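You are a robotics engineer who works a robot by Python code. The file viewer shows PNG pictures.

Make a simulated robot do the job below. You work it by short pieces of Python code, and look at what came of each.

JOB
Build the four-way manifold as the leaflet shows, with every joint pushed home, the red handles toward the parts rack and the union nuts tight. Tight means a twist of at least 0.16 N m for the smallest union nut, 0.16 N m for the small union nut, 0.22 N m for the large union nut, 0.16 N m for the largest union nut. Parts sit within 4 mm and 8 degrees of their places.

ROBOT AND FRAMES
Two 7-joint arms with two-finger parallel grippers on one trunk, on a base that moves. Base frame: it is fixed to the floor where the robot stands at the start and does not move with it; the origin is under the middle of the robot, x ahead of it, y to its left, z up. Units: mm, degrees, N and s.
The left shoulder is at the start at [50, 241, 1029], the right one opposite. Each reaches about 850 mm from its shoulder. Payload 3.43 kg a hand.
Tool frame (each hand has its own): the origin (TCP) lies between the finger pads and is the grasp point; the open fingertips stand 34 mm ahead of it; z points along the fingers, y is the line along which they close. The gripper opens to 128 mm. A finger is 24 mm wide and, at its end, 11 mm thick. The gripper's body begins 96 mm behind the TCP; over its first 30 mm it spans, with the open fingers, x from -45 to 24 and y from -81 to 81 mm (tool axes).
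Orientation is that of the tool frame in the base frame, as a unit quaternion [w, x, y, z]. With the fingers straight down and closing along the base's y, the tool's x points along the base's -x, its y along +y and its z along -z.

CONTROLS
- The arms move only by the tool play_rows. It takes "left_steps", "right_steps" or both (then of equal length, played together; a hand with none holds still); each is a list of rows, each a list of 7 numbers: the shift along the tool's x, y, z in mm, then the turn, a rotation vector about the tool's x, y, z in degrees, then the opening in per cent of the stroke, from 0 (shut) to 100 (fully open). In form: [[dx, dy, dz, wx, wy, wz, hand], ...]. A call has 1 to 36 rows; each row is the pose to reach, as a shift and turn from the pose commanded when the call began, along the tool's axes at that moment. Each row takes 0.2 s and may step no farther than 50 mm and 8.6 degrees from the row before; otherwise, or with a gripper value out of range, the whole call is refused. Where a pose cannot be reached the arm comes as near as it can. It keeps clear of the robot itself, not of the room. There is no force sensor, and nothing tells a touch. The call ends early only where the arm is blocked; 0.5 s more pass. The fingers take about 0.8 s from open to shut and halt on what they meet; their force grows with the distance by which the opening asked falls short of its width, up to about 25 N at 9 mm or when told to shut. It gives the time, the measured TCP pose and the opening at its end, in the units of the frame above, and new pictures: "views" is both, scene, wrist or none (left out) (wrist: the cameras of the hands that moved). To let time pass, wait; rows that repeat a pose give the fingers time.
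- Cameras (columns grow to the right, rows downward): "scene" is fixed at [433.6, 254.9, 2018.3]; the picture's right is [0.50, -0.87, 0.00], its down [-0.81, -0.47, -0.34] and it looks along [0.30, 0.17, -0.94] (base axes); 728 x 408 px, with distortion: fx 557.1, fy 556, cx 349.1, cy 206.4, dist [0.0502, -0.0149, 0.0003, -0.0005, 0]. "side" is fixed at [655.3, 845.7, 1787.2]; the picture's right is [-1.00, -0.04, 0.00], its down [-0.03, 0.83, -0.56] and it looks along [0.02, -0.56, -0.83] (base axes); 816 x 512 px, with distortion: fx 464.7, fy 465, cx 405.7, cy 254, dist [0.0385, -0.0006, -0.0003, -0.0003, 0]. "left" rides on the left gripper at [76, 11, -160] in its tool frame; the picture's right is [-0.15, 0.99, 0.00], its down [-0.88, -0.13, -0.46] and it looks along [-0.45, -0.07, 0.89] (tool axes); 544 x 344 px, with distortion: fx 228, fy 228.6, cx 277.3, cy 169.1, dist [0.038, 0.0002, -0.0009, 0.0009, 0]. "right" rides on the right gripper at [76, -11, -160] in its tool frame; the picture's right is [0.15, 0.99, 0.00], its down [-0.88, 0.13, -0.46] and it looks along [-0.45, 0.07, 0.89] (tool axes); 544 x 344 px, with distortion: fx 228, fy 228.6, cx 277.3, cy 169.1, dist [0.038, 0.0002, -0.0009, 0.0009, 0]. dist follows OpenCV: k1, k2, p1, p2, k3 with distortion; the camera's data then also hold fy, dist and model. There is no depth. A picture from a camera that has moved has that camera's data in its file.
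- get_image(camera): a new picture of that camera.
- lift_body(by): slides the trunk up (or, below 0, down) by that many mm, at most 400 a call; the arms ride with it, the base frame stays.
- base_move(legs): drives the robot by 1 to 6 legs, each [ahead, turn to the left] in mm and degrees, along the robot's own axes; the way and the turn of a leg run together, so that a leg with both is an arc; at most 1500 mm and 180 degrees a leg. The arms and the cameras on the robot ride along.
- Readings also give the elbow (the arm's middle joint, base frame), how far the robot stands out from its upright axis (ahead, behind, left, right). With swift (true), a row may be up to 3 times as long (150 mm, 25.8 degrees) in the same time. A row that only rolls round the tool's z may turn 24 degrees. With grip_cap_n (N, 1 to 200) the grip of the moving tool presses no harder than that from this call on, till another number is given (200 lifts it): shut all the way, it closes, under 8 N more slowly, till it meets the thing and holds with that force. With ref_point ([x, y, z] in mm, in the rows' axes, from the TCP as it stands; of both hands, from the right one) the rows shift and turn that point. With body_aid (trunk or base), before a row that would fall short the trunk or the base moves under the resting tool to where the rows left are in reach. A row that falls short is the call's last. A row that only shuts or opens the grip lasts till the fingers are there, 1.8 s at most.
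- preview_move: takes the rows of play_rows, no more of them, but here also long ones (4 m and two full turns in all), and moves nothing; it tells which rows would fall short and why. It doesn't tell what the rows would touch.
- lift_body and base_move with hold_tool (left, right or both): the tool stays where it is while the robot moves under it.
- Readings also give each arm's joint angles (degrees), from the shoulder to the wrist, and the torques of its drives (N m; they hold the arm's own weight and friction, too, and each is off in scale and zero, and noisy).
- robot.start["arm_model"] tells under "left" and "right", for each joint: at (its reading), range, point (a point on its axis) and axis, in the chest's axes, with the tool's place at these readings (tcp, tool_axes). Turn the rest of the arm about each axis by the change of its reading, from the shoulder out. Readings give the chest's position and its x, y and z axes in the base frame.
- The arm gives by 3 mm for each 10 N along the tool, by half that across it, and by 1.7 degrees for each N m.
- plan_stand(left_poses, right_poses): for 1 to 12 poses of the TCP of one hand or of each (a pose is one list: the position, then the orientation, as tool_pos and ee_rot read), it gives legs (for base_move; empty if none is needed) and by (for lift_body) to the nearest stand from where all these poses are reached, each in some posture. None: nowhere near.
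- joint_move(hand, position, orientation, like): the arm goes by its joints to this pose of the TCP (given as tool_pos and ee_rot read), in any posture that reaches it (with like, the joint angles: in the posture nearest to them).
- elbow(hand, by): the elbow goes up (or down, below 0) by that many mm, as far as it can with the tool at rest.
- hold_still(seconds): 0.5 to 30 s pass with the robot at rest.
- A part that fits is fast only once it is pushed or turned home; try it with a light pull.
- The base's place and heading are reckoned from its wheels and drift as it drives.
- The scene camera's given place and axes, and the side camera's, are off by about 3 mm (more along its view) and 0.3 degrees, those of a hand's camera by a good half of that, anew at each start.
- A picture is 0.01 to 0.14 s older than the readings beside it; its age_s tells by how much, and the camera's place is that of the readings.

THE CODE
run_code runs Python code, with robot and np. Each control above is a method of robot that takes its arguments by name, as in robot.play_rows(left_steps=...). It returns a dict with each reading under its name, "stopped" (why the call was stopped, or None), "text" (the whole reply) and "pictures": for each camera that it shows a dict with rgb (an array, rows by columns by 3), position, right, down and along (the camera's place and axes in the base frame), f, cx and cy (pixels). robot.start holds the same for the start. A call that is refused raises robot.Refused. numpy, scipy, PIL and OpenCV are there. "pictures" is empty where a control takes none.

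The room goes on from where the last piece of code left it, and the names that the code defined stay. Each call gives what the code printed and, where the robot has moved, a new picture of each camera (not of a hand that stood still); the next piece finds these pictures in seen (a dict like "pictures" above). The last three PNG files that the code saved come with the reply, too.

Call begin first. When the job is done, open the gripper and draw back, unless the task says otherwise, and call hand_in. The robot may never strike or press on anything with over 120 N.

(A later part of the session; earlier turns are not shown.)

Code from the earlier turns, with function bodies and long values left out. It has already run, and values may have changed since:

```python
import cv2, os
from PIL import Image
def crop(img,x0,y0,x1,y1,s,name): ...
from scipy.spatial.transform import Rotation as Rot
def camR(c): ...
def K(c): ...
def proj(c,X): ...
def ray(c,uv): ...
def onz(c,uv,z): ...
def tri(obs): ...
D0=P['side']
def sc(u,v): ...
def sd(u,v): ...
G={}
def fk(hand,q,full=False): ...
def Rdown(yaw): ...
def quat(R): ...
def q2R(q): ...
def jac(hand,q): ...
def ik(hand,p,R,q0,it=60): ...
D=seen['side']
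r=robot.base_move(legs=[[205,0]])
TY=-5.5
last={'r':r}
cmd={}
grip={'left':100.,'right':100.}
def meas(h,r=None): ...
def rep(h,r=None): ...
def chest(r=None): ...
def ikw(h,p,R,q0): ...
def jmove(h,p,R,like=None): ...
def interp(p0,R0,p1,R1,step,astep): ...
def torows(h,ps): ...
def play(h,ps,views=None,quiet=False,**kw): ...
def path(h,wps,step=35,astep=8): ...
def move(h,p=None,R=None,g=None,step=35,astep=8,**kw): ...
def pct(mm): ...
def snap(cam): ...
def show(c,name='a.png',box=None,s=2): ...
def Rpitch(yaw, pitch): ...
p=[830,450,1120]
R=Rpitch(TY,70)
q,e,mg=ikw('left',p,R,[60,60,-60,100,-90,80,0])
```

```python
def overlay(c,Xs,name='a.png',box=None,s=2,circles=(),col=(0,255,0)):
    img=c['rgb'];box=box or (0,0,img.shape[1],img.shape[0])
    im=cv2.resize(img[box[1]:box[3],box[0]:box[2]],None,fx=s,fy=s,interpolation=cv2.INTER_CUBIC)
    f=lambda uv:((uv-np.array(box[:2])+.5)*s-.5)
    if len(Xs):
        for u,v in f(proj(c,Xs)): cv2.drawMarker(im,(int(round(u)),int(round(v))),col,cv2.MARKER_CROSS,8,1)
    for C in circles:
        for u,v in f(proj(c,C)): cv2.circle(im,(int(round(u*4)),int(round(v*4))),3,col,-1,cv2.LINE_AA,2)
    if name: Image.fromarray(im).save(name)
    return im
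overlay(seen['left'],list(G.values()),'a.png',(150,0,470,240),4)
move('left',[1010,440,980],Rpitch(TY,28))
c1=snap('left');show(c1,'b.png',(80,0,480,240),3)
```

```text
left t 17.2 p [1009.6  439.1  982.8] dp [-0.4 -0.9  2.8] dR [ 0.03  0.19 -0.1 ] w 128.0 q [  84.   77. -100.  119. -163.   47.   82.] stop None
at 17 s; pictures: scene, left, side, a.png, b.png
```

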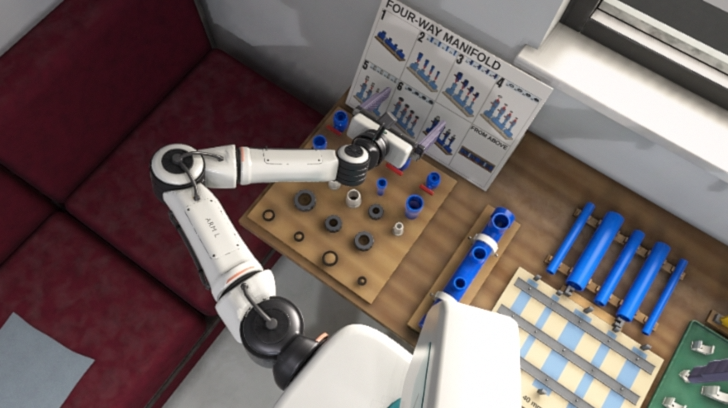

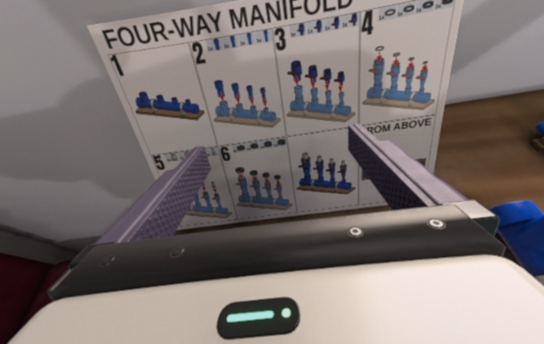

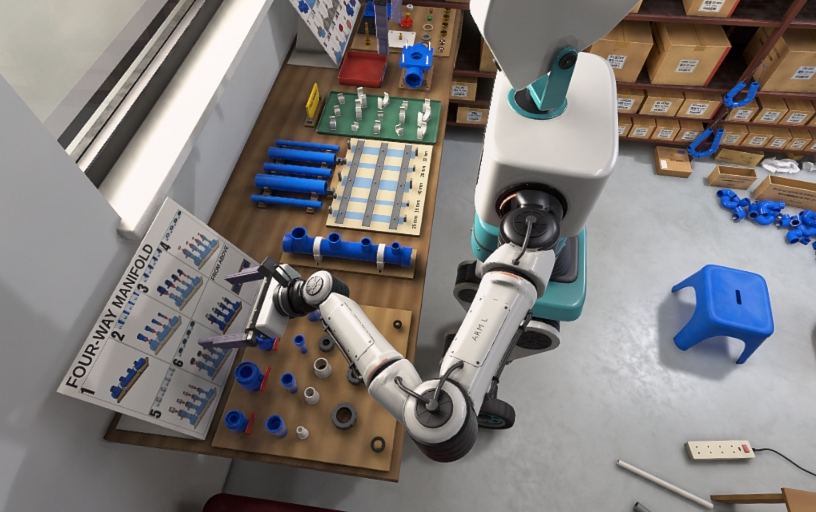

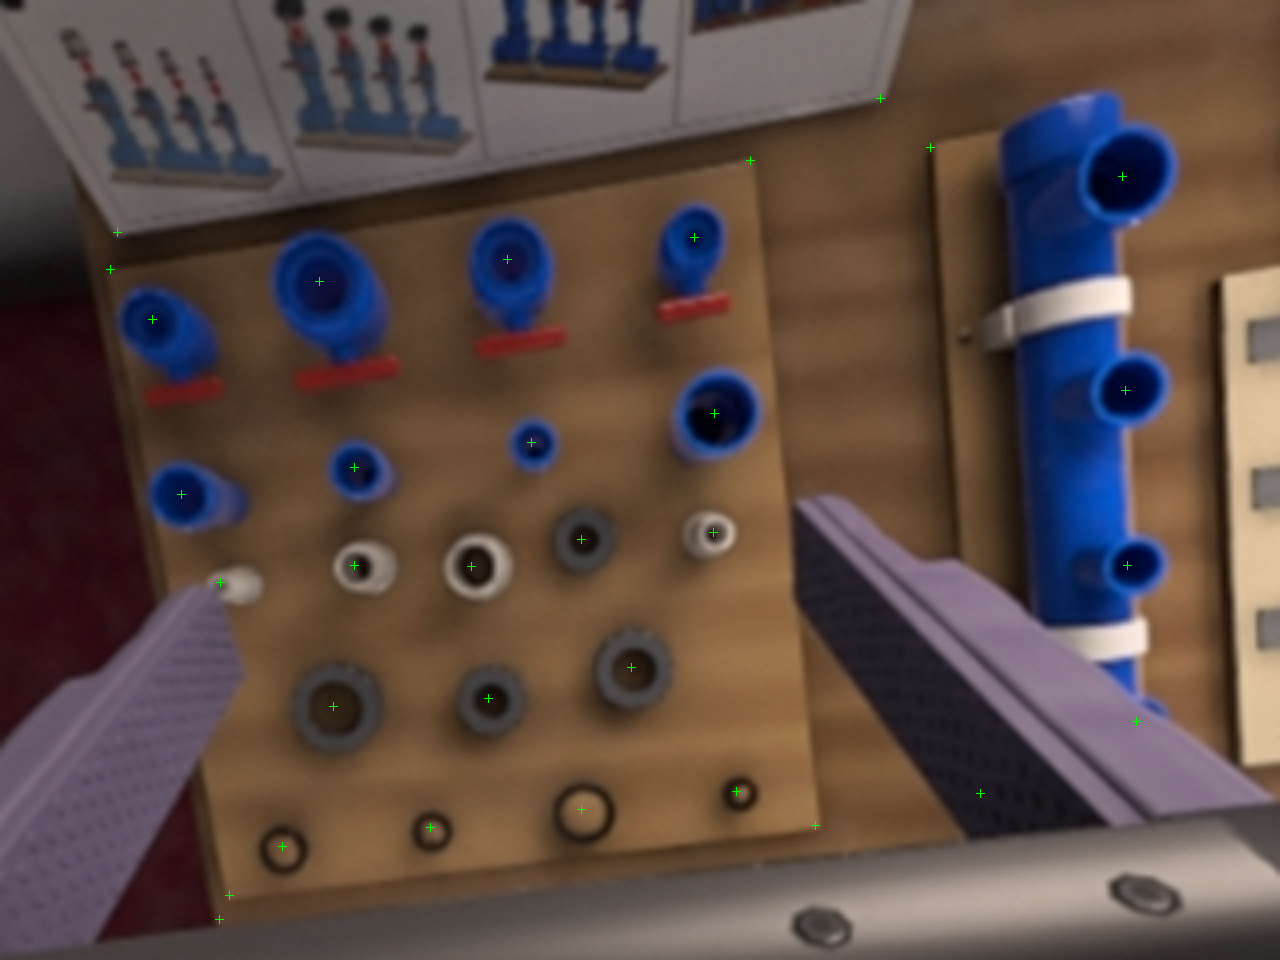

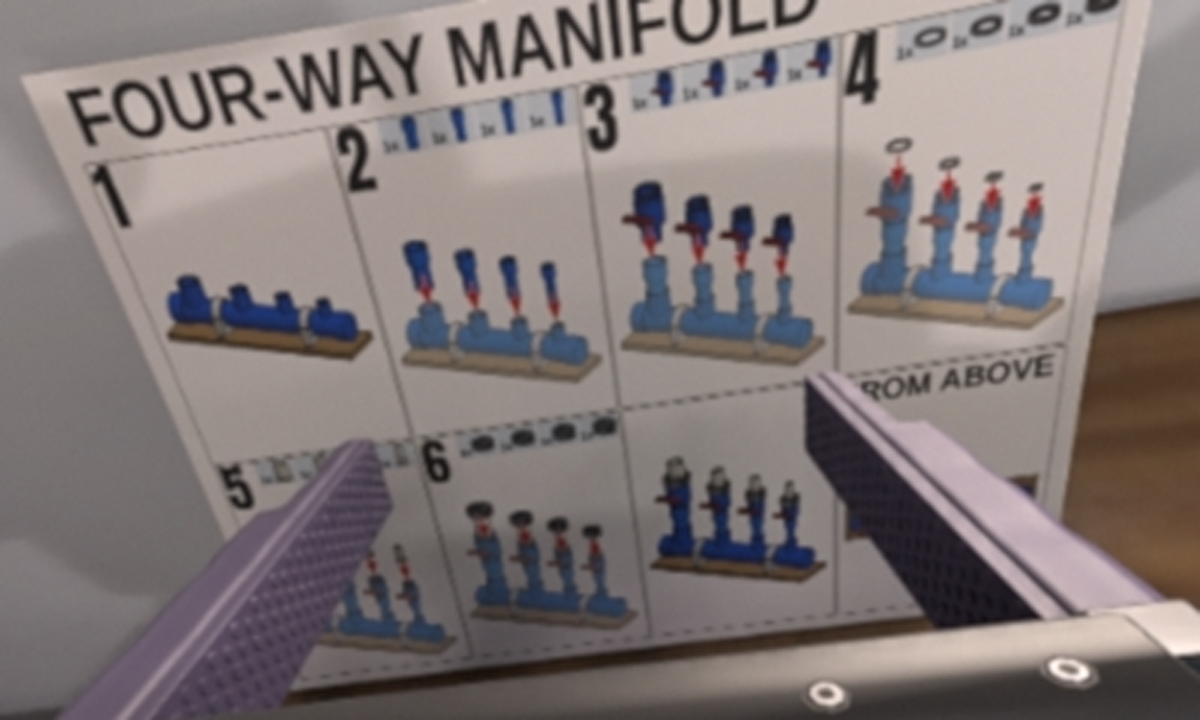

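```python
bl,br,tr=G['lf_bl'],G['lf_br'],G['lf_tr']
ex=(br-bl)/np.linalg.norm(br-bl);ey=(tr-br);ey-=ex*(ey@ex);H=np.linalg.norm(ey);ey/=H;nrm=np.cross(ex,ey);print(nrm,H,np.linalg.norm(br-bl))
def rect(c,u0,u1,v0,v1,s=4):
    U,V=np.meshgrid(np.arange(u0,u1,1/s),np.arange(v1,v0,-1/s))
    X=bl+U.reshape(-1,1)*ex+V.reshape(-1,1)*ey
    uv=proj(c,X).astype(np.float32).reshape(*U.shape,2)
    return cv2.remap(c['rgb'],uv[...,0],uv[...,1],cv2.INTER_CUBIC)
def lf(u,v,d=70): return bl+u*ex+v*ey+d*nrm
LV={}
for nm,u,v in [('tl',150,165),('tr',320,165),('br',320,95),('bl',130,95)]:
    p=lf(u,v);print(p)
    move('left',p,Rpitch(TY,34));LV[nm]=snap('left')
Image.fromarray(np.hstack([rect(LV['tl'],0,210,130,275),rect(LV['tr'],210,420,130,275)])).save('a.png')
Image.fromarray(np.hstack([rect(LV['bl'],0,210,0,145),rect(LV['br'],210,420,0,145)])).save('b.png')
move('left',lf(210,140,150),Rpitch(TY,40))
```

```text
[-0.88  0.08  0.48] 303.164392734878 420.21765878761744
[1080.64  484.84  939.51]
left t 18.2 p [1079.8  484.7  938.5] dp [-0.84 -0.14 -1.01] dR [ 0.19 -0.17 -0.24] w 128.0 q [  84.   70. -102.   96. -148.   33.   68.] stop None
[1064.11  315.65  938.74]
left t 19.6 p [1060.5  314.1  937.5] dp [-3.61 -1.55 -1.24] dR [ 0.28 -0.27  0.07] w 128.0 q [  84.   50. -101.  103. -156.   57.   85.] stop None
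[1030.92  319.17  877.21]
left t 20.6 p [1038.2  318.3  893.7] dp [ 7.28 -0.87 16.49] dR [ 0.07 -0.26 -0.04] w 128.0 q [  89.   48. -117.  105. -164.   55.  100.] stop None
[1049.39  508.27  878.07]
left t 22.5 p [1060.3  507.7  895.1] dp [10.91 -0.57 17.03] dR [-0.1   0.26 -0.14] w 128.0 q [  75.   73.  -98.   96. -155.   29.   72.] stop None
left t 23.9 p [1005.2  433.1  974.5] dp [12.26  0.05 19.09] dR [-0.11 -0.2   0.02] w 128.0 q [  91.   74.  -99.  116. -138.   53.   65.] stop None
at 24 s; pictures: scene, left, side, a.png, b.png
```

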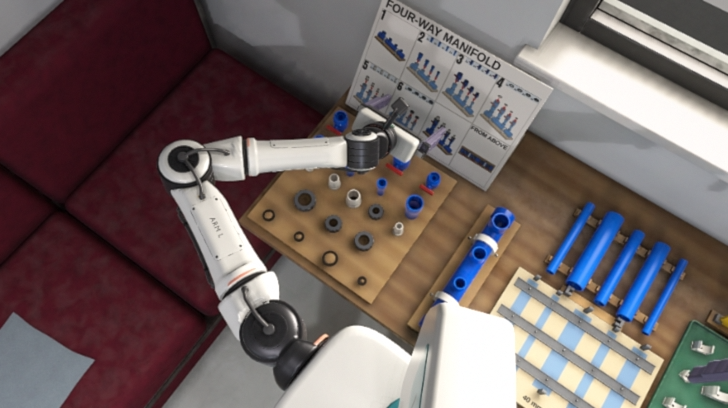

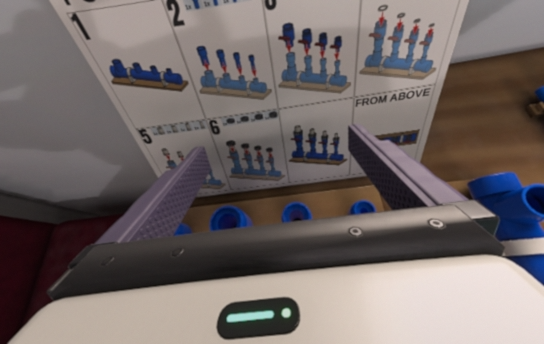

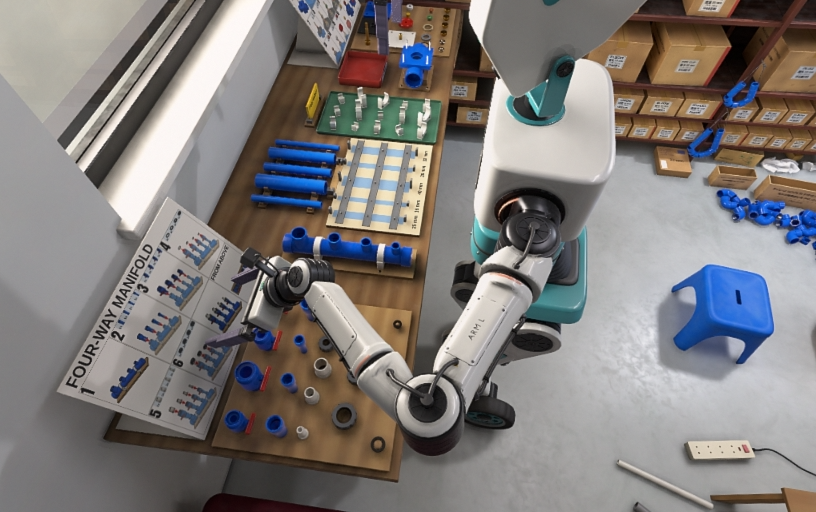

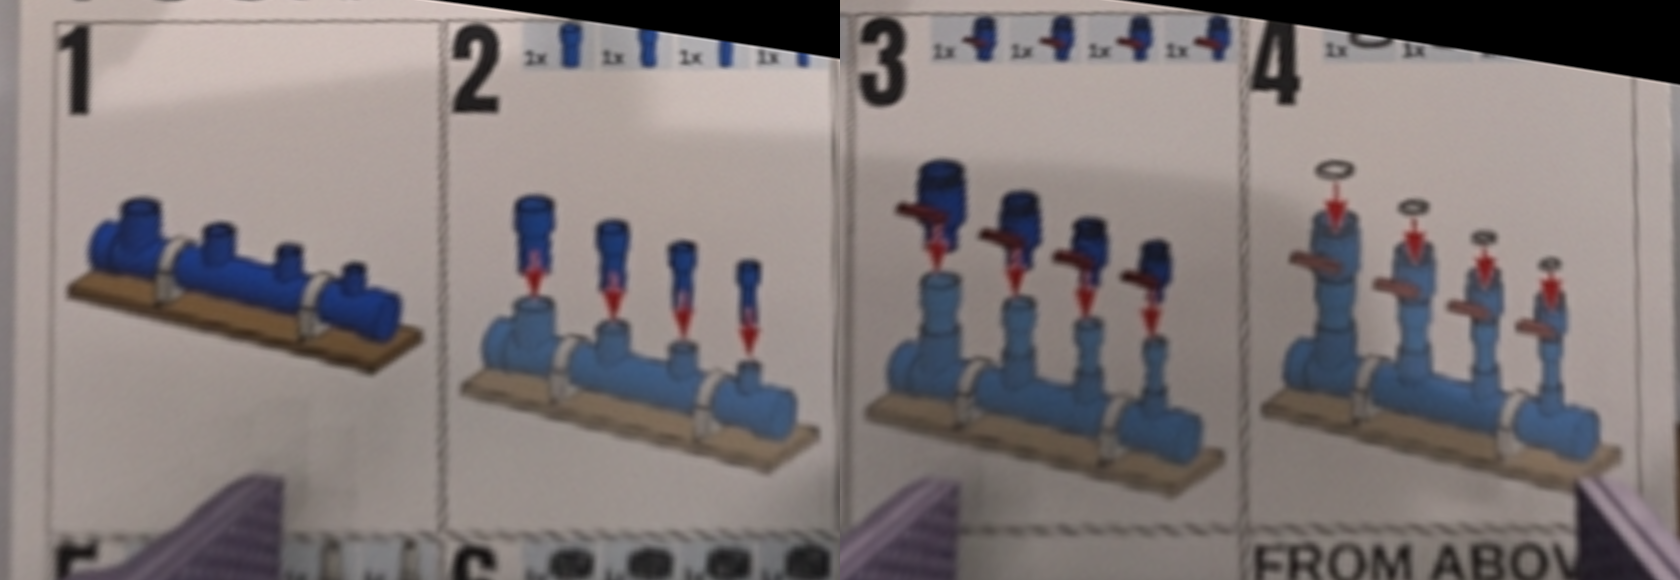

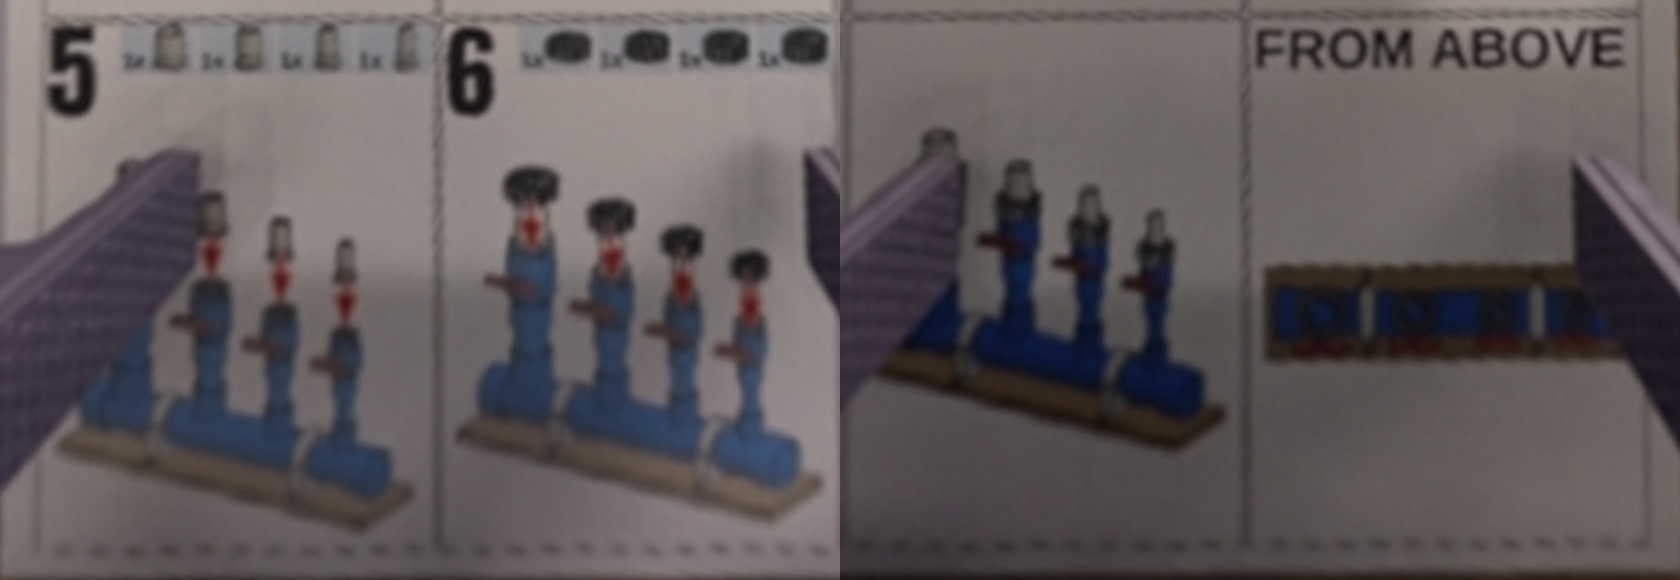

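```python
print(last['r']['text']);print(last['r'].keys())
r=robot.hold_still(seconds=1);print(r['text']);last['r']=r
cmd['left']=meas('left')
a=D0['rgb'][285:480,200:420];b=seen['side']['rgb'][285:480,200:420]
Image.fromarray(cv2.resize(np.hstack([a,b]),None,fx=3,fy=3,interpolation=cv2.INTER_CUBIC)).save('a.png')
ps=path('left',[([860,470,1000],Rpitch(TY,90))])
print(robot.preview_move(left_steps=torows('left',ps))['text'])
```

```text
clock: 23.9
left_tool_pos: [1005.2, 433.1, 974.5]
left_ee_rot: [0.021, 0.905, -0.043, 0.424]
left_grip_width: 128.0
left_joint angles: [91.3, 74.4, -99.3, 116.5, -137.9, 53.0, 65.2]
left_joint torques: [12.61, -0.58, 5.15, 0.65, -0.71, -0.35, 0.0]
left_elbow: [624.8, 677.4, 1162.6]
right_tool_pos: [732.0, -238.5, 1165.1]
right_ee_rot: [0.0, 0.089, 0.996, 0.0]
right_grip_width: 128.2
right_joint angles: [-21.0, 132.2, 36.5, 93.2, -50.6, 95.1, -153.7]
right_joint torques: [12.89, 5.92, 4.27, -2.95, -0.02, 0.0, 0.02]
right_elbow: [443.0, -303.7, 1363.7]
left joints allow a turn about the tool's z of: [250.0, -110.0]
trunk travel left (down, up): [-341.0, 60.0]
robot x, y, heading: [379.6, 179.8, -10.1]
stands out: [606.0, 280.0, 599.0, 536.0]
chest position: [383.6, 174.1, 1165.4]
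chest axes: [[0.9843, -0.1763, -0.0001], [0.1763, 0.9843, -0.0001], [0.0001, 0.0, 1.0]]
dict_keys(['stopped', 'text', 'clock', 'left_tool_pos', 'left_ee_rot', 'left_grip_width', 'left_joint angles', 'left_joint torques', 'left_elbow', 'right_tool_pos', 'right_ee_rot', 'right_grip_width', 'right_joint angles', 'right_joint torques', 'right_elbow', "left joints allow a turn about the tool's z of", 'trunk travel left (down, up)', 'robot x, y, heading', 'stands out', 'chest position', 'chest axes', 'pictures'])
clock: 24.9
left_tool_pos: [1005.4, 433.1, 974.4]
left_ee_rot: [0.021, 0.905, -0.043, 0.424]
left_grip_width: 128.0
left_joint angles: [91.3, 74.4, -99.3, 116.5, -137.9, 52.9, 65.2]
left_joint torques: [12.51, -0.07, 5.03, 0.98, -0.81, -0.27, 0.01]
left_elbow: [624.8, 677.4, 1162.6]
right_tool_pos: [731.9, -238.6, 1165.1]
right_ee_rot: [0.0, 0.089, 0.996, 0.0]
right_grip_width: 128.2
right_joint angles: [-21.0, 132.1, 36.5, 93.2, -50.6, 95.0, -153.7]
right_joint torques: [12.49, 6.34, 4.1, -2.75, -0.04, 0.01, 0.08]
right_elbow: [443.0, -303.7, 1363.7]
trunk travel left (down, up): [-341.0, 60.0]
robot x, y, heading: [379.6, 179.8, -10.1]
stands out: [606.0, 280.0, 599.0, 536.0]
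chest position: [383.5, 174.0, 1165.4]
chest axes: [[0.9843, -0.1763, 0.0], [0.1763, 0.9843, 0.0], [0.0, 0.0, 1.0]]
every row is in reach
at 25 s; pictures: scene, side, a.png
```

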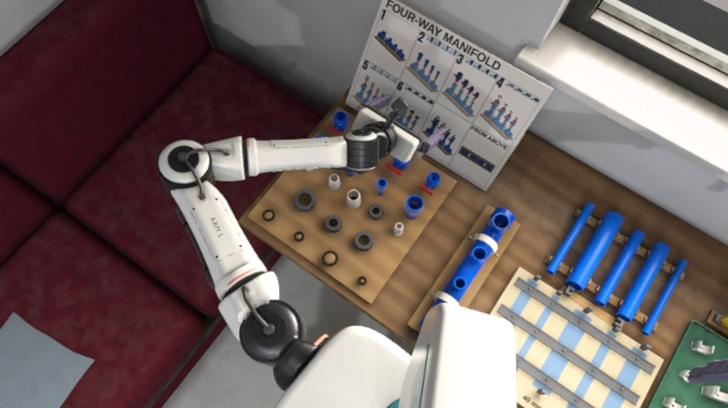

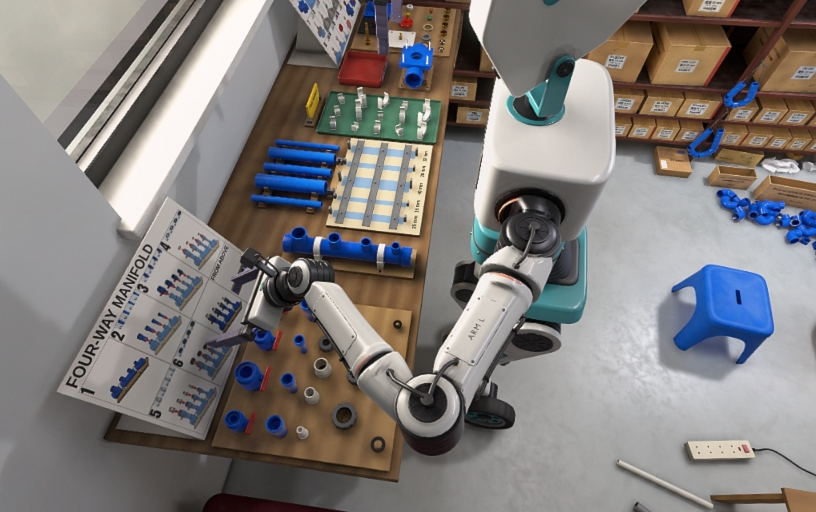

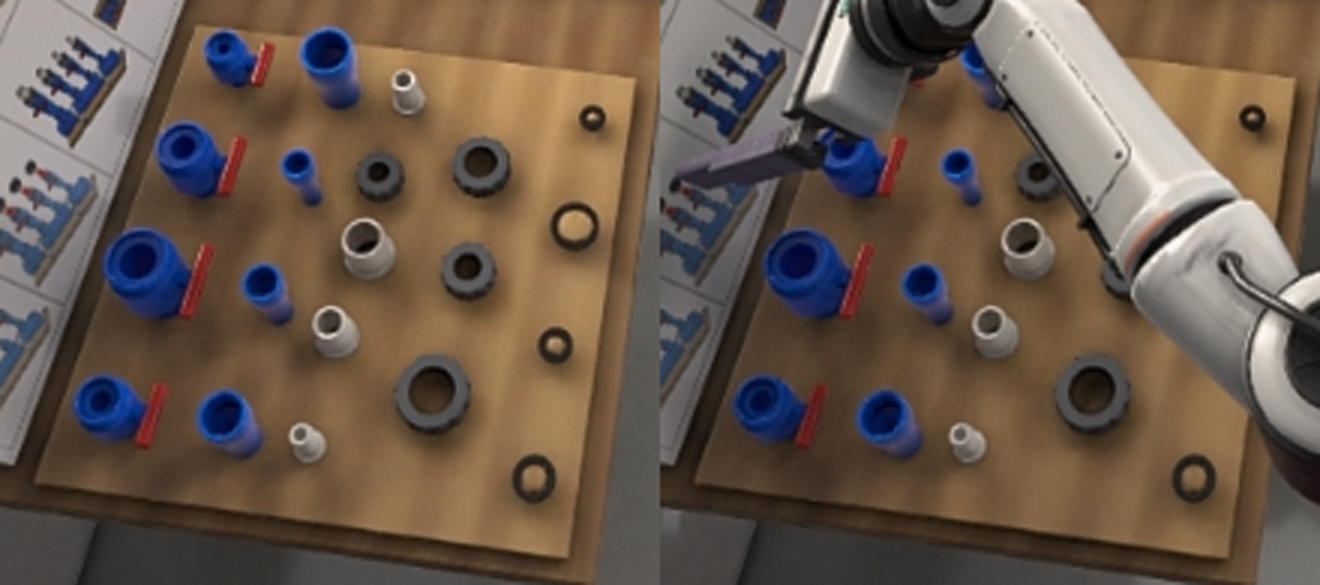

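```python
import datetime;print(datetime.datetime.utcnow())
def extra(r):
    return [l for l in r['text'].split('\n') if l.split(':')[0] not in r]
def play(h,ps,views=None,quiet=False,tol=6,**kw):
    i=0
    while i<len(ps):
        j=i
        while j<len(ps) and j-i<36 and np.degrees(Rot.from_matrix(cmd[h][1].T@ps[j][1]).magnitude())<170: j+=1
        ch=ps[i:j];k2=dict(kw)
        if views and j==len(ps): k2['views']=views
        r=robot.play_rows(**{h+'_steps':torows(h,ch)},**k2);last['r']=r
        cmd[h]=(ch[-1][0].copy(),ch[-1][1].copy());grip[h]=ch[-1][2]
        ex_=extra(r)
        if ex_: print('NOTE',ex_)
        if r['stopped'] or np.linalg.norm(meas(h)[0]-cmd[h][0])>tol:
            print('STOPPED/OFF',r['text']);rep(h);raise RuntimeError('stopped')
        i=j
    if not quiet: rep(h)
    return r
def RY(y): return Rdown(180+TY+y)   # y=0: camera on far side; y=-90: camera on right side
VIEWS=[]
def look(h='left',tag=''):
    r=robot.get_image(camera=h);c=r['pictures'][h]
    c['tcp']=meas(h,r) if h+'_tool_pos' in r else meas(h);c['cmd']=cmd[h];c['hand']=h;c['tag']=tag;c['id']=len(VIEWS)
    VIEWS.append(c);return c
move('left',[860,470,1000],RY(0))
for p in [(950,590,915),(940,480,915),(930,380,915),(840,390,905),(850,490,905),(860,600,905),(760,610,890),(750,500,890),(740,400,890)]:
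    move('left',p);look(tag='board')
def sheet(cs,name,box=(100,0,460,240),s=1.5,n=3):
    ims=[cv2.resize(c['rgb'][box[1]:box[3],box[0]:box[2]],None,fx=s,fy=s,interpolation=cv2.INTER_CUBIC) for c in cs]
    tile(ims,name,n)
def tile(ims,name,n=3):
    ims=list(ims)
    while len(ims)%n: ims.append(np.zeros_like(ims[0]))
    Image.fromarray(np.vstack([np.hstack(ims[i:i+n]) for i in range(0,len(ims),n)])).save(name)
sheet(VIEWS,'a.png')
```

```text
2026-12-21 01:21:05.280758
left t 26.8 p [859.7 470.2 999.7] dp [-0.3  0.2 -0.3] dR [-0.1   0.23 -0.12] w 128.0 q [100.  72. -91. 107. -84.  98.  40.] stop None
left t 28.3 p [948.  589.3 912.3] dp [-2.  -0.7 -2.7] dR [-0.21  0.35 -0.12] w 128.0 q [ 94.  68. -99.  74. -87.  85.  11.] stop None
STOPPED/OFF clock: 29.5
left_tool_pos: [936.5, 475.7, 910.6]
left_ee_rot: [-0.001, 0.999, -0.049, -0.001]
left_grip_width: 128.0
left_joint angles: [94.1, 61.6, -99.4, 87.3, -87.9, 84.4, 30.1]
left_joint torques: [15.41, -0.32, 4.91, 0.8, 0.2, -0.03, 0.05]
left_elbow: [682.0, 633.4, 1175.6]
right_tool_pos: [731.9, -238.5, 1165.0]
right_ee_rot: [0.0, 0.089, 0.996, 0.0]
right_grip_width: 128.2
right_joint angles: [-21.1, 132.0, 36.4, 93.5, -50.7, 94.8, -153.6]
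right_joint torques: [12.8, 6.52, 4.12, -2.93, 0.04, -0.02, 0.0]
right_elbow: [440.5, -306.6, 1362.6]
left joints allow a turn about the tool's z of: [200.0, -140.0]
trunk travel left (down, up): [-341.0, 60.0]
robot x, y, heading: [379.6, 179.8, -10.1]
stands out: [594.0, 280.0, 566.0, 537.0]
chest position: [381.7, 176.1, 1168.8]
chest axes: [[0.9843, -0.1763, 0.0], [0.1763, 0.9843, 0.0], [0.0, 0.0, 1.0]]
left t 29.5 p [936.5 475.7 910.6] dp [-3.5 -4.3 -4.4] dR [ 0.12  0.11 -0.12] w 128.0 q [ 94.  62. -99.  87. -88.  84.  30.] stop None
Traceback (most recent call last):
  File "code13", line 29, in <module>
    move('left',p);look(tag='board')
    ~~~~^^^^^^^^^^
  File "code9", line 50, in move
    def move(h,p=None,R=None,g=None,step=35,astep=8,**kw): return play(h,path(h,[(p,R,g)],step,astep),**kw)
                                                                  ~~~~^^^^^^^^^^^^^^^^^^^^^^^^^^^^^^^^^^^^^
  File "code13", line 17, in play
    print('STOPPED/OFF',r['text']);rep(h);raise RuntimeError('stopped')
                                          ^^^^^^^^^^^^^^^^^^^^^^^^^^^^^
RuntimeError: stopped
at 29 s; pictures: scene, left, side
```

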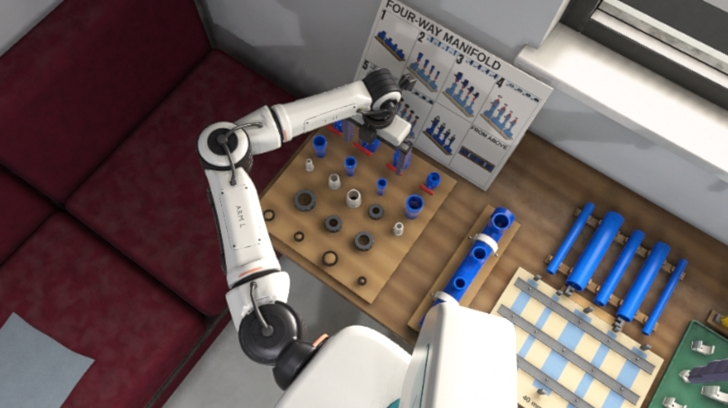

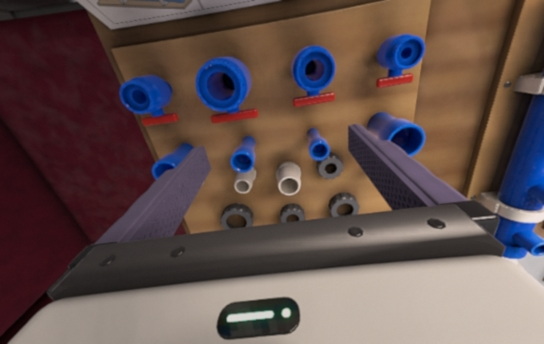

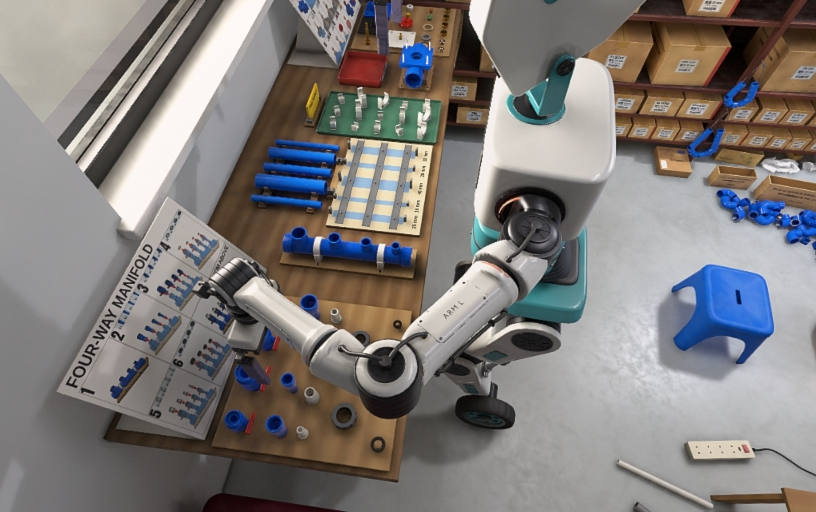

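```python
def hold(s=0.5):
    r=robot.hold_still(seconds=s);last['r']=r;return r
hold(0.5);rep('left');hold(1.5);rep('left')
def shiftpx(a,b,box=(130,20,430,120)):
    ga=cv2.cvtColor(a['rgb'][box[1]:box[3],box[0]:box[2]],cv2.COLOR_RGB2GRAY).astype(np.float32);gb=cv2.cvtColor(b['rgb'][box[1]:box[3],box[0]:box[2]],cv2.COLOR_RGB2GRAY).astype(np.float32)
    W=np.eye(2,3,dtype=np.float32)
    _,W=cv2.findTransformECC(ga,gb,W,cv2.MOTION_TRANSLATION,(3,100,1e-5),None,3);return W[:,2]
ref=look(tag='rep');p0=cmd['left'][0].copy();Xr=G['val25']
for d in [(0,0,20),(20,0,0),(0,20,0),(0,-60,0),(0,60,0),(-60,0,0)]:
    move('left',p0+d,tol=15);move('left',p0,tol=15);c=look(tag='rep')
    print('   img shift',shiftpx(ref,c),'pred',proj(c,Xr)[0]-proj(ref,Xr)[0],'cam',c['position']-ref['position'],chest()[0])
```

```text
left t 30.0 p [936.2 475.7 910.6] dp [-3.8 -4.3 -4.4] dR [ 0.01  0.11 -0.12] w 128.0 q [ 94.  62. -99.  87. -88.  84.  30.] stop None
left t 31.5 p [936.2 475.7 910.6] dp [-3.8 -4.3 -4.4] dR [ 0.01  0.11 -0.12] w 128.0 q [ 94.  62. -99.  87. -88.  84.  30.] stop None
left t 32.1 p [937.1 477.1 932.6] dp [-2.9 -2.9 -2.4] dR [-0.11  0.01 -0.23] w 128.0 q [ 96.  62. -98.  87. -87.  87.  30.] stop None
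left t 32.7 p [937.4 476.8 912.7] dp [-2.6 -3.2 -2.3] dR [ 0.01  0.11 -0.23] w 128.0 q [ 94.  62. -99.  87. -88.  85.  30.] stop None
   img shift [0.3  0.54] pred [-0.02  2.11] cam [ 2.2 -0.1  1.6] [ 381.8  176.2 1168.8]
left t 33.4 p [955.7 475.3 913. ] dp [-4.3 -4.7 -2. ] dR [-0.22  0.24 -0.12] w 128.0 q [ 93.  58. -98.  81. -87.  85.  27.] stop None
left t 34.0 p [939.1 477.1 911. ] dp [-0.9 -2.9 -4. ] dR [ 0.    0.   -0.12] w 128.0 q [  96.   61. -101.   87.  -87.   84.   30.] stop None
   img shift [1.38 1.78] pred [0.71 1.64] cam [1.2 0.7 0.3] [ 382.4  174.3 1164.3]
left t 34.6 p [938.  498.1 911.6] dp [-2.  -1.9 -3.4] dR [-0.11  0.01 -0.23] w 128.0 q [  96.   64. -101.   86.  -87.   84.   26.] stop None
left t 35.3 p [937.9 479.1 912.6] dp [-2.1 -0.9 -2.4] dR [ 0.    0.   -0.12] w 128.0 q [  96.   62. -101.   87.  -87.   84.   29.] stop None
   img shift [3.   0.71] pred [2.52 1.66] cam [2.1 1.9 0.6] [ 382.3  174.6 1164.5]
left t 36.1 p [937.7 419.1 911.4] dp [-2.3 -0.9 -3.6] dR [ 0.12  0.11 -0.12] w 128.0 q [  95.   55. -100.   89.  -87.   84.   38.] stop None
left t 36.8 p [938.7 480.6 912.6] dp [-1.3  0.6 -2.4] dR [-0.11  0.01 -0.  ] w 128.0 q [ 94.  62. -99.  86. -87.  85.  29.] stop None
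   img shift [3.48 1.29] pred [2.99 1.22] cam [ 1.7  3.3 -1. ] [ 382.2  174.7 1164.5]
left t 37.7 p [937.1 539.6 914.2] dp [-2.9 -0.4 -0.8] dR [-0.11  0.12 -0.  ] w 128.0 q [  95.   67. -100.   83.  -87.   85.   20.] stop None
left t 38.5 p [935.1 480.4 913. ] dp [-4.9  0.4 -2. ] dR [ 0.11 -0.01 -0.12] w 128.0 q [ 94.  62. -99.  88. -88.  85.  30.] stop None
   img shift [ 3.44 -2.15] pred [ 4.45 -2.22] cam [-0.8  4.1  1.3] [ 383.3  176.2 1167.1]
left t 39.3 p [877.3 479.9 915.6] dp [-2.7 -0.1  0.6] dR [-0.01 -0.23 -0.  ] w 128.0 q [ 94.  71. -98. 103. -90.  86.  36.] stop None
left t 40.2 p [934.5 478.5 914.8] dp [-5.5 -1.5 -0.2] dR [-0.1   0.23 -0.12] w 128.0 q [ 94.  62. -99.  88. -88.  85.  30.] stop None
   img shift [ 1.74 -3.55] pred [ 2.85 -3.1 ] cam [-1.3  3.7  2.1] [ 382.   175.  1170.1]
at 40 s; pictures: scene, left, side
```

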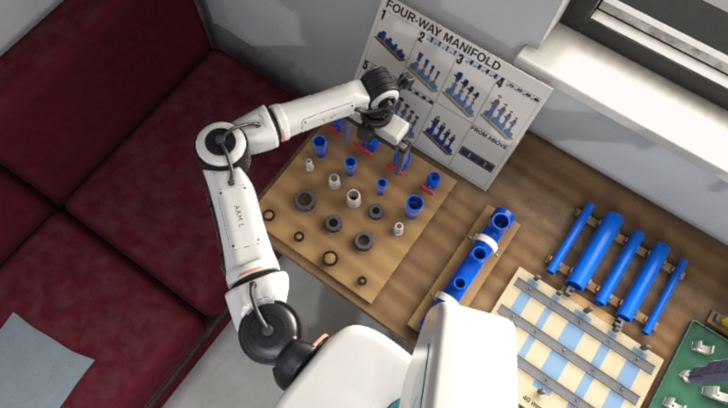

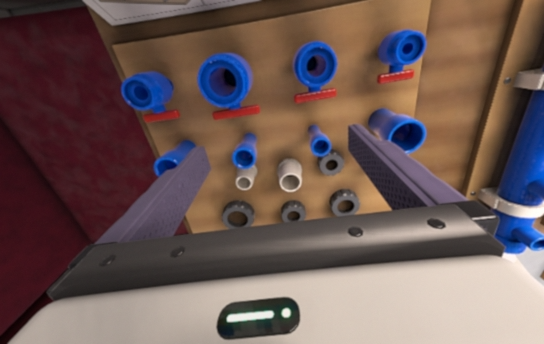

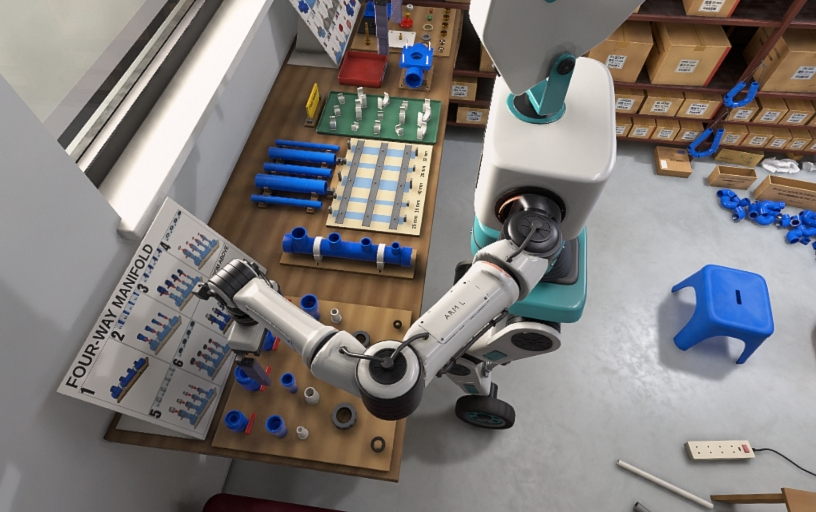

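```python
ref=look(tag='rep');
def rawrow(h,rows,**kw):
    r=robot.play_rows(**{h+'_steps':rows},**kw);last['r']=r;return r
pm=meas('left')[0]
for row in [[0,0,0]]*4+[[1,0,0]]*3+[[0,1,0]]*3+[[-3,-3,0]]+[[0,0,0]]*2+[[0,0,-10],[0,0,10],[0,0,-10],[0,0,10]]:
    r=rawrow('left',[row+[0,0,0,100]]);c=look(tag='rep')
    print(row,r['clock'],'read',(meas('left')[0]-pm)@RY(0),'img',shiftpx(ref,c),'pred',proj(c,Xr)[0]-proj(ref,Xr)[0],chest()[0])
```

```text
[0, 0, 0] 40.5 read [ 0.23 -1.83  0.8 ] img [1.11 0.37] pred [0.35 0.34] [ 382.   175.  1170.1]
[0, 0, 0] 40.8 read [ 0.12 -1.92  0.8 ] img [1.25 0.27] pred [0.49 0.19] [ 382.   175.  1170.1]
[0, 0, 0] 41.1 read [ 0.02 -1.91  0.7 ] img [1.23 0.17] pred [0.43 0.05] [ 382.   175.  1170.1]
[0, 0, 0] 41.4 read [ 0.01 -2.01  0.7 ] img [1.28 0.1 ] pred [0.43 0.01] [ 382.   175.  1170.1]
[1, 0, 0] 41.8 read [ 1.54 -1.76  0.4 ] img [1.22 1.74] pred [0.94 2.  ] [ 382.   175.  1170.1]
[1, 0, 0] 42.2 read [ 2.96 -0.59  0.2 ] img [1.15 3.28] pred [0.74 3.44] [ 382.   175.  1170.1]
[1, 0, 0] 42.7 read [ 5.89 -1.47 -0.3 ] img [1.33 5.47] pred [0.83 3.93] [ 382.1  175.  1170.1]
[0, 1, 0] 43.2 read [ 6.8  -1.36 -0.4 ] img [0.44 6.23] pred [0.13 6.52] [ 382.   175.  1170.1]
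[0, 1, 0] 43.8 read [ 6.92  0.94 -0.1 ] img [-0.79  7.4 ] pred [-2.21  7.53] [ 382.   175.  1170.1]
[0, 1, 0] 44.4 read [5.67 1.46 1.2 ] img [-1.71  7.25] pred [-1.19  5.37] [ 382.   175.  1170.1]
[-3, -3, 0] 45.0 read [ 3.42 -1.03  2.4 ] img [2.01 4.13] pred [1.7  3.74] [ 382.   175.  1170.1]
[0, 0, 0] 45.3 read [ 3.64 -0.85  2.4 ] img [1.8  4.28] pred [1.53 3.86] [ 382.   175.  1170.1]
[0, 0, 0] 45.6 read [ 3.64 -0.75  2.4 ] img [1.72 4.37] pred [1.45 4.01] [ 382.   175.  1170.1]
[0, 0, -10] 46.2 read [ 2.55 -0.65 -8.3 ] img [-1.8   3.23] pred [-0.77  1.33] [ 381.8  175.  1170.1]
[0, 0, 10] 46.7 read [ 2.48 -2.45  0.7 ] img [1.16 3.6 ] pred [0.29 2.05] [ 382.1  175.1 1170.1]
[0, 0, -10] 47.4 read [ 2.33 -0.83 -7.8 ] img [-2.27  2.96] pred [-2.99  1.88] [ 382.1  175.1 1170.1]
[0, 0, 10] 48.1 read [0.56 0.65 0.  ] img [-0.3   2.01] pred [-0.7   1.61] [ 382.   175.  1170.1]
at 48 s; pictures: scene, side
```

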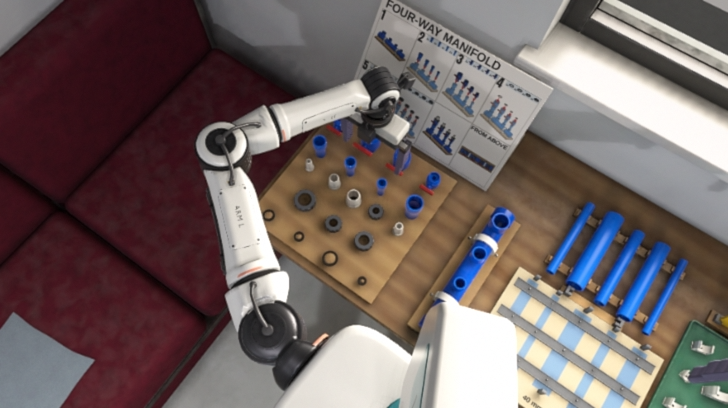

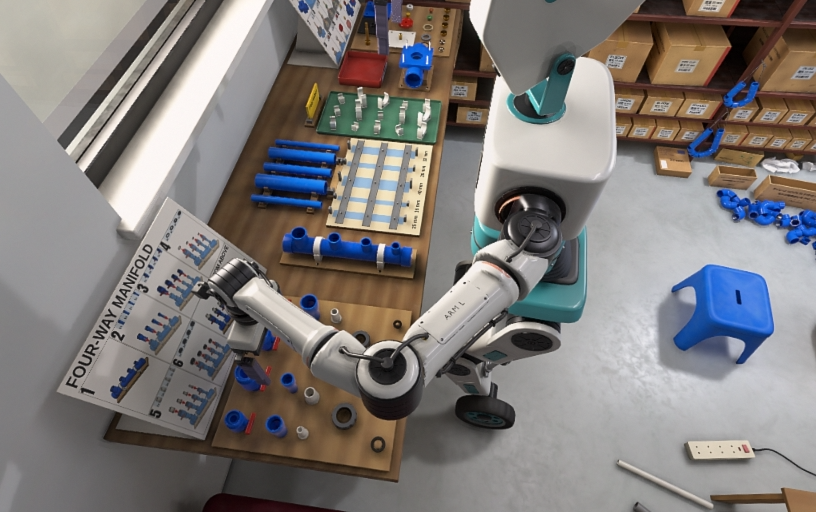

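```python
def sync(h,gp=0.75,gr=0.25):
    p,R=meas(h);p0,R0=cmd[h]
    cmd[h]=(p0+gp*(p-p0),R0@Rot.from_rotvec(gr*Rot.from_matrix(R0.T@R).as_rotvec()).as_matrix())
def play(h,ps,views=None,quiet=False,tol=7,free=True,**kw):
    i=0
    while i<len(ps):
        j=i
        while j<len(ps) and j-i<36 and np.degrees(Rot.from_matrix(cmd[h][1].T@ps[j][1]).magnitude())<170: j+=1
        ch=ps[i:j];k2=dict(kw)
        if views and j==len(ps): k2['views']=views
        r=robot.play_rows(**{h+'_steps':torows(h,ch)},**k2);last['r']=r
        cmd[h]=(ch[-1][0].copy(),ch[-1][1].copy());grip[h]=ch[-1][2]
        ex_=extra(r)
        if ex_: print('NOTE',ex_)
        if r['stopped'] or np.linalg.norm(meas(h)[0]-cmd[h][0])>tol:
            print('STOPPED/OFF',r['text']);rep(h);raise RuntimeError('stopped')
        i=j
    if not quiet: rep(h)
    if free: sync(h)
    return r
cmd['left']=(meas('left')[0],RY(0))
VIEWS=[v for v in VIEWS if v['tag']=='board']
look(tag='board')
for p in [(930,380,915),(840,390,905),(850,490,905),(860,600,905),(760,610,890),(750,500,890),(740,400,890)]:
    move('left',p,RY(0));look(tag='board')
sheet(VIEWS,'a.png')
```

```text
left t 49.2 p [932.1 381.8 914.4] dp [ 2.1  1.8 -0.6] dR [ 0.12  0.11 -0.12] w 128.0 q [ 92.  51. -98.  90. -89.  84.  43.] stop None
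left t 50.2 p [838.4 389.8 906.9] dp [-1.6 -0.2  1.9] dR [-0.01 -0.11 -0.12] w 128.0 q [ 91.  63. -98. 114. -92.  84.  55.] stop None
left t 51.4 p [851.  490.1 904.3] dp [ 1.   0.1 -0.7] dR [ 0.01  0.11 -0.  ] w 128.0 q [ 90.  76. -96. 109. -92.  84.  37.] stop None
left t 52.7 p [860.6 600.7 905.3] dp [0.6 0.7 0.3] dR [-0.11  0.12 -0.  ] w 128.0 q [ 88.  84. -94.  97. -91.  84.  17.] stop None
left t 54.2 p [757.9 608.1 890.5] dp [-2.1 -1.9  0.5] dR [-0. -0. -0.] w 128.0 q [ 87. 103. -96. 117. -93.  82.  19.] stop None
left t 55.5 p [751.9 499.8 888.9] dp [ 1.9 -0.2 -1.1] dR [ 0.11 -0.01 -0.  ] w 128.0 q [ 84.  92. -94. 130. -96.  83.  43.] stop None
left t 56.5 p [739.7 400.  887.1] dp [-0.3  0.  -2.9] dR [ 0.23 -0.01 -0.  ] w 128.0 q [ 82.  75. -93. 135. -99.  84.  65.] stop None
Traceback (most recent call last):
  File "code16", line 27, in <module>
    sheet(VIEWS,'a.png')
    ^^^^^
NameError: name 'sheet' is not defined
at 56 s; pictures: scene, left, side
```

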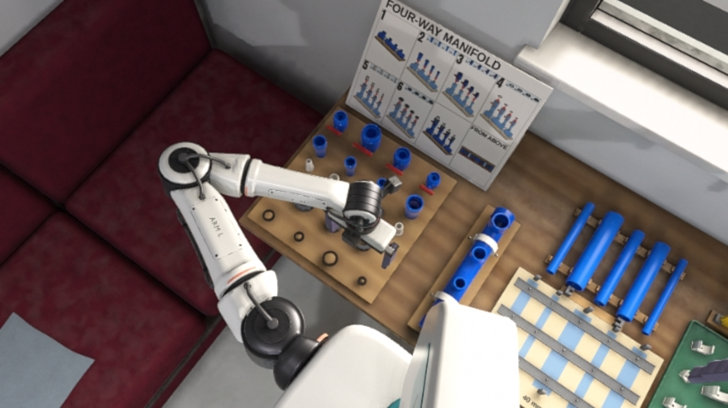

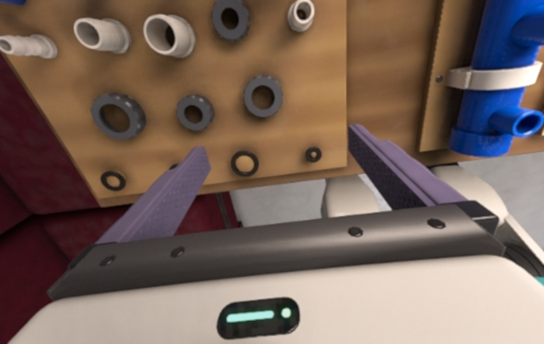

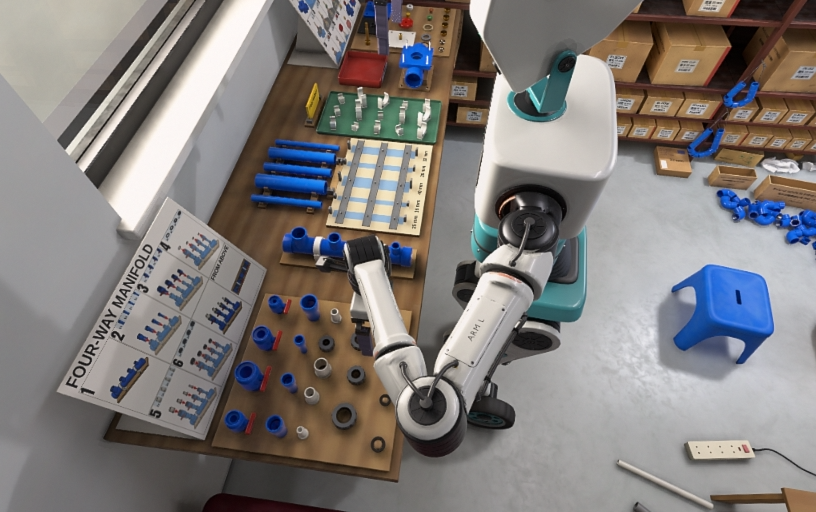

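```python
def tile(ims,name,n=3):
    ims=list(ims)
    while len(ims)%n: ims.append(np.zeros_like(ims[0]))
    Image.fromarray(np.vstack([np.hstack(ims[i:i+n]) for i in range(0,len(ims),n)])).save(name)
def sheet(cs,name,box=(100,0,460,240),s=1.5,n=3):
    tile([cv2.resize(c['rgb'][box[1]:box[3],box[0]:box[2]],None,fx=s,fy=s,interpolation=cv2.INTER_CUBIC) for c in cs],name,n)
sheet(VIEWS,'a.png')
n0=len(VIEWS)
for p,y in [((800,480,915),90),((880,450,915),90),((880,450,915),-90),((800,480,915),-90),((800,480,915),-170),((800,300,920),-90),((760,180,915),-90),((830,172,915),-90),((910,165,915),-90),((910,165,915),0),((830,172,915),0),((740,180,915),0)]:
    move('left',p,RY(y));look(tag='board')
sheet(VIEWS[n0:],'b.png')
```

```text
left t 59.3 p [801.8 481.4 916.8] dp [1.8 1.4 1.8] dR [-0.24  0.09  0.31] w 128.0 q [ 81.  82. -85. 120. -93.  87. 133.] stop None
left t 60.3 p [879.9 450.5 914.6] dp [-0.1  0.5 -0.4] dR [-0.15  0.33  0.07] w 128.0 q [ 85.  67. -88. 103. -92.  88. 131.] stop None
left t 63.6 p [879.9 451.6 914.2] dp [-0.1  1.6 -0.8] dR [   0.3    -0.12 -131.27] w 128.0 q [  40.   52.  -25.  103. -116.  115.  172.] stop None
STOPPED/OFF clock: 64.2
left_tool_pos: [882.5, 455.6, 914.5]
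left_ee_rot: [0.0, 0.387, 0.922, -0.002]
left_grip_width: 128.0
left_joint angles: [39.9, 51.6, -25.2, 102.3, -115.6, 114.8, 172.6]
left_joint torques: [14.56, 5.34, 3.75, 3.64, -0.04, -0.03, 0.06]
left_elbow: [655.3, 611.8, 1035.5]
left hand out of reach, approached as far as the arm can: row 1 (row 1: joint 6, 7 at its end (1 is at the shoulder); short by 12.0 mm and 6.0 degrees)
right_tool_pos: [731.3, -238.6, 1166.3]
right_ee_rot: [0.0, 0.089, 0.996, 0.0]
right_grip_width: 128.2
right_joint angles: [-21.3, 131.6, 36.2, 94.3, -51.1, 94.1, -153.3]
right_joint torques: [12.52, 6.6, 4.35, -2.67, 0.03, 0.01, 0.03]
right_elbow: [440.9, -307.4, 1369.6]
left joints allow a turn about the tool's z of: [350.0, 0.0]
trunk travel left (down, up): [-345.0, 56.0]
robot x, y, heading: [379.6, 179.8, -10.1]
stands out: [501.0, 280.0, 552.0, 539.0]
chest position: [382.6, 174.3, 1173.4]
chest axes: [[0.9843, -0.1763, 0.0], [0.1763, 0.9843, 0.0001], [-0.0001, 0.0, 1.0]]
left t 64.2 p [882.5 455.6 914.5] dp [ 82.5 -24.4  -0.5] dR [  -0.21   -0.19 -130.04] w 128.0 q [  40.   52.  -25.  102. -116.  115.  173.] stop None
Traceback (most recent call last):
  File "code17", line 11, in <module>
    move('left',p,RY(y));look(tag='board')
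    ~~~~^^^^^^^^^^^^^^^^
  File "code9", line 50, in move
    def move(h,p=None,R=None,g=None,step=35,astep=8,**kw): return play(h,path(h,[(p,R,g)],step,astep),**kw)
                                                                  ~~~~^^^^^^^^^^^^^^^^^^^^^^^^^^^^^^^^^^^^^
  File "code16", line 17, in play
    print('STOPPED/OFF',r['text']);rep(h);raise RuntimeError('stopped')
                                          ^^^^^^^^^^^^^^^^^^^^^^^^^^^^^
RuntimeError: stopped
at 64 s; pictures: scene, left, side, a.png
```

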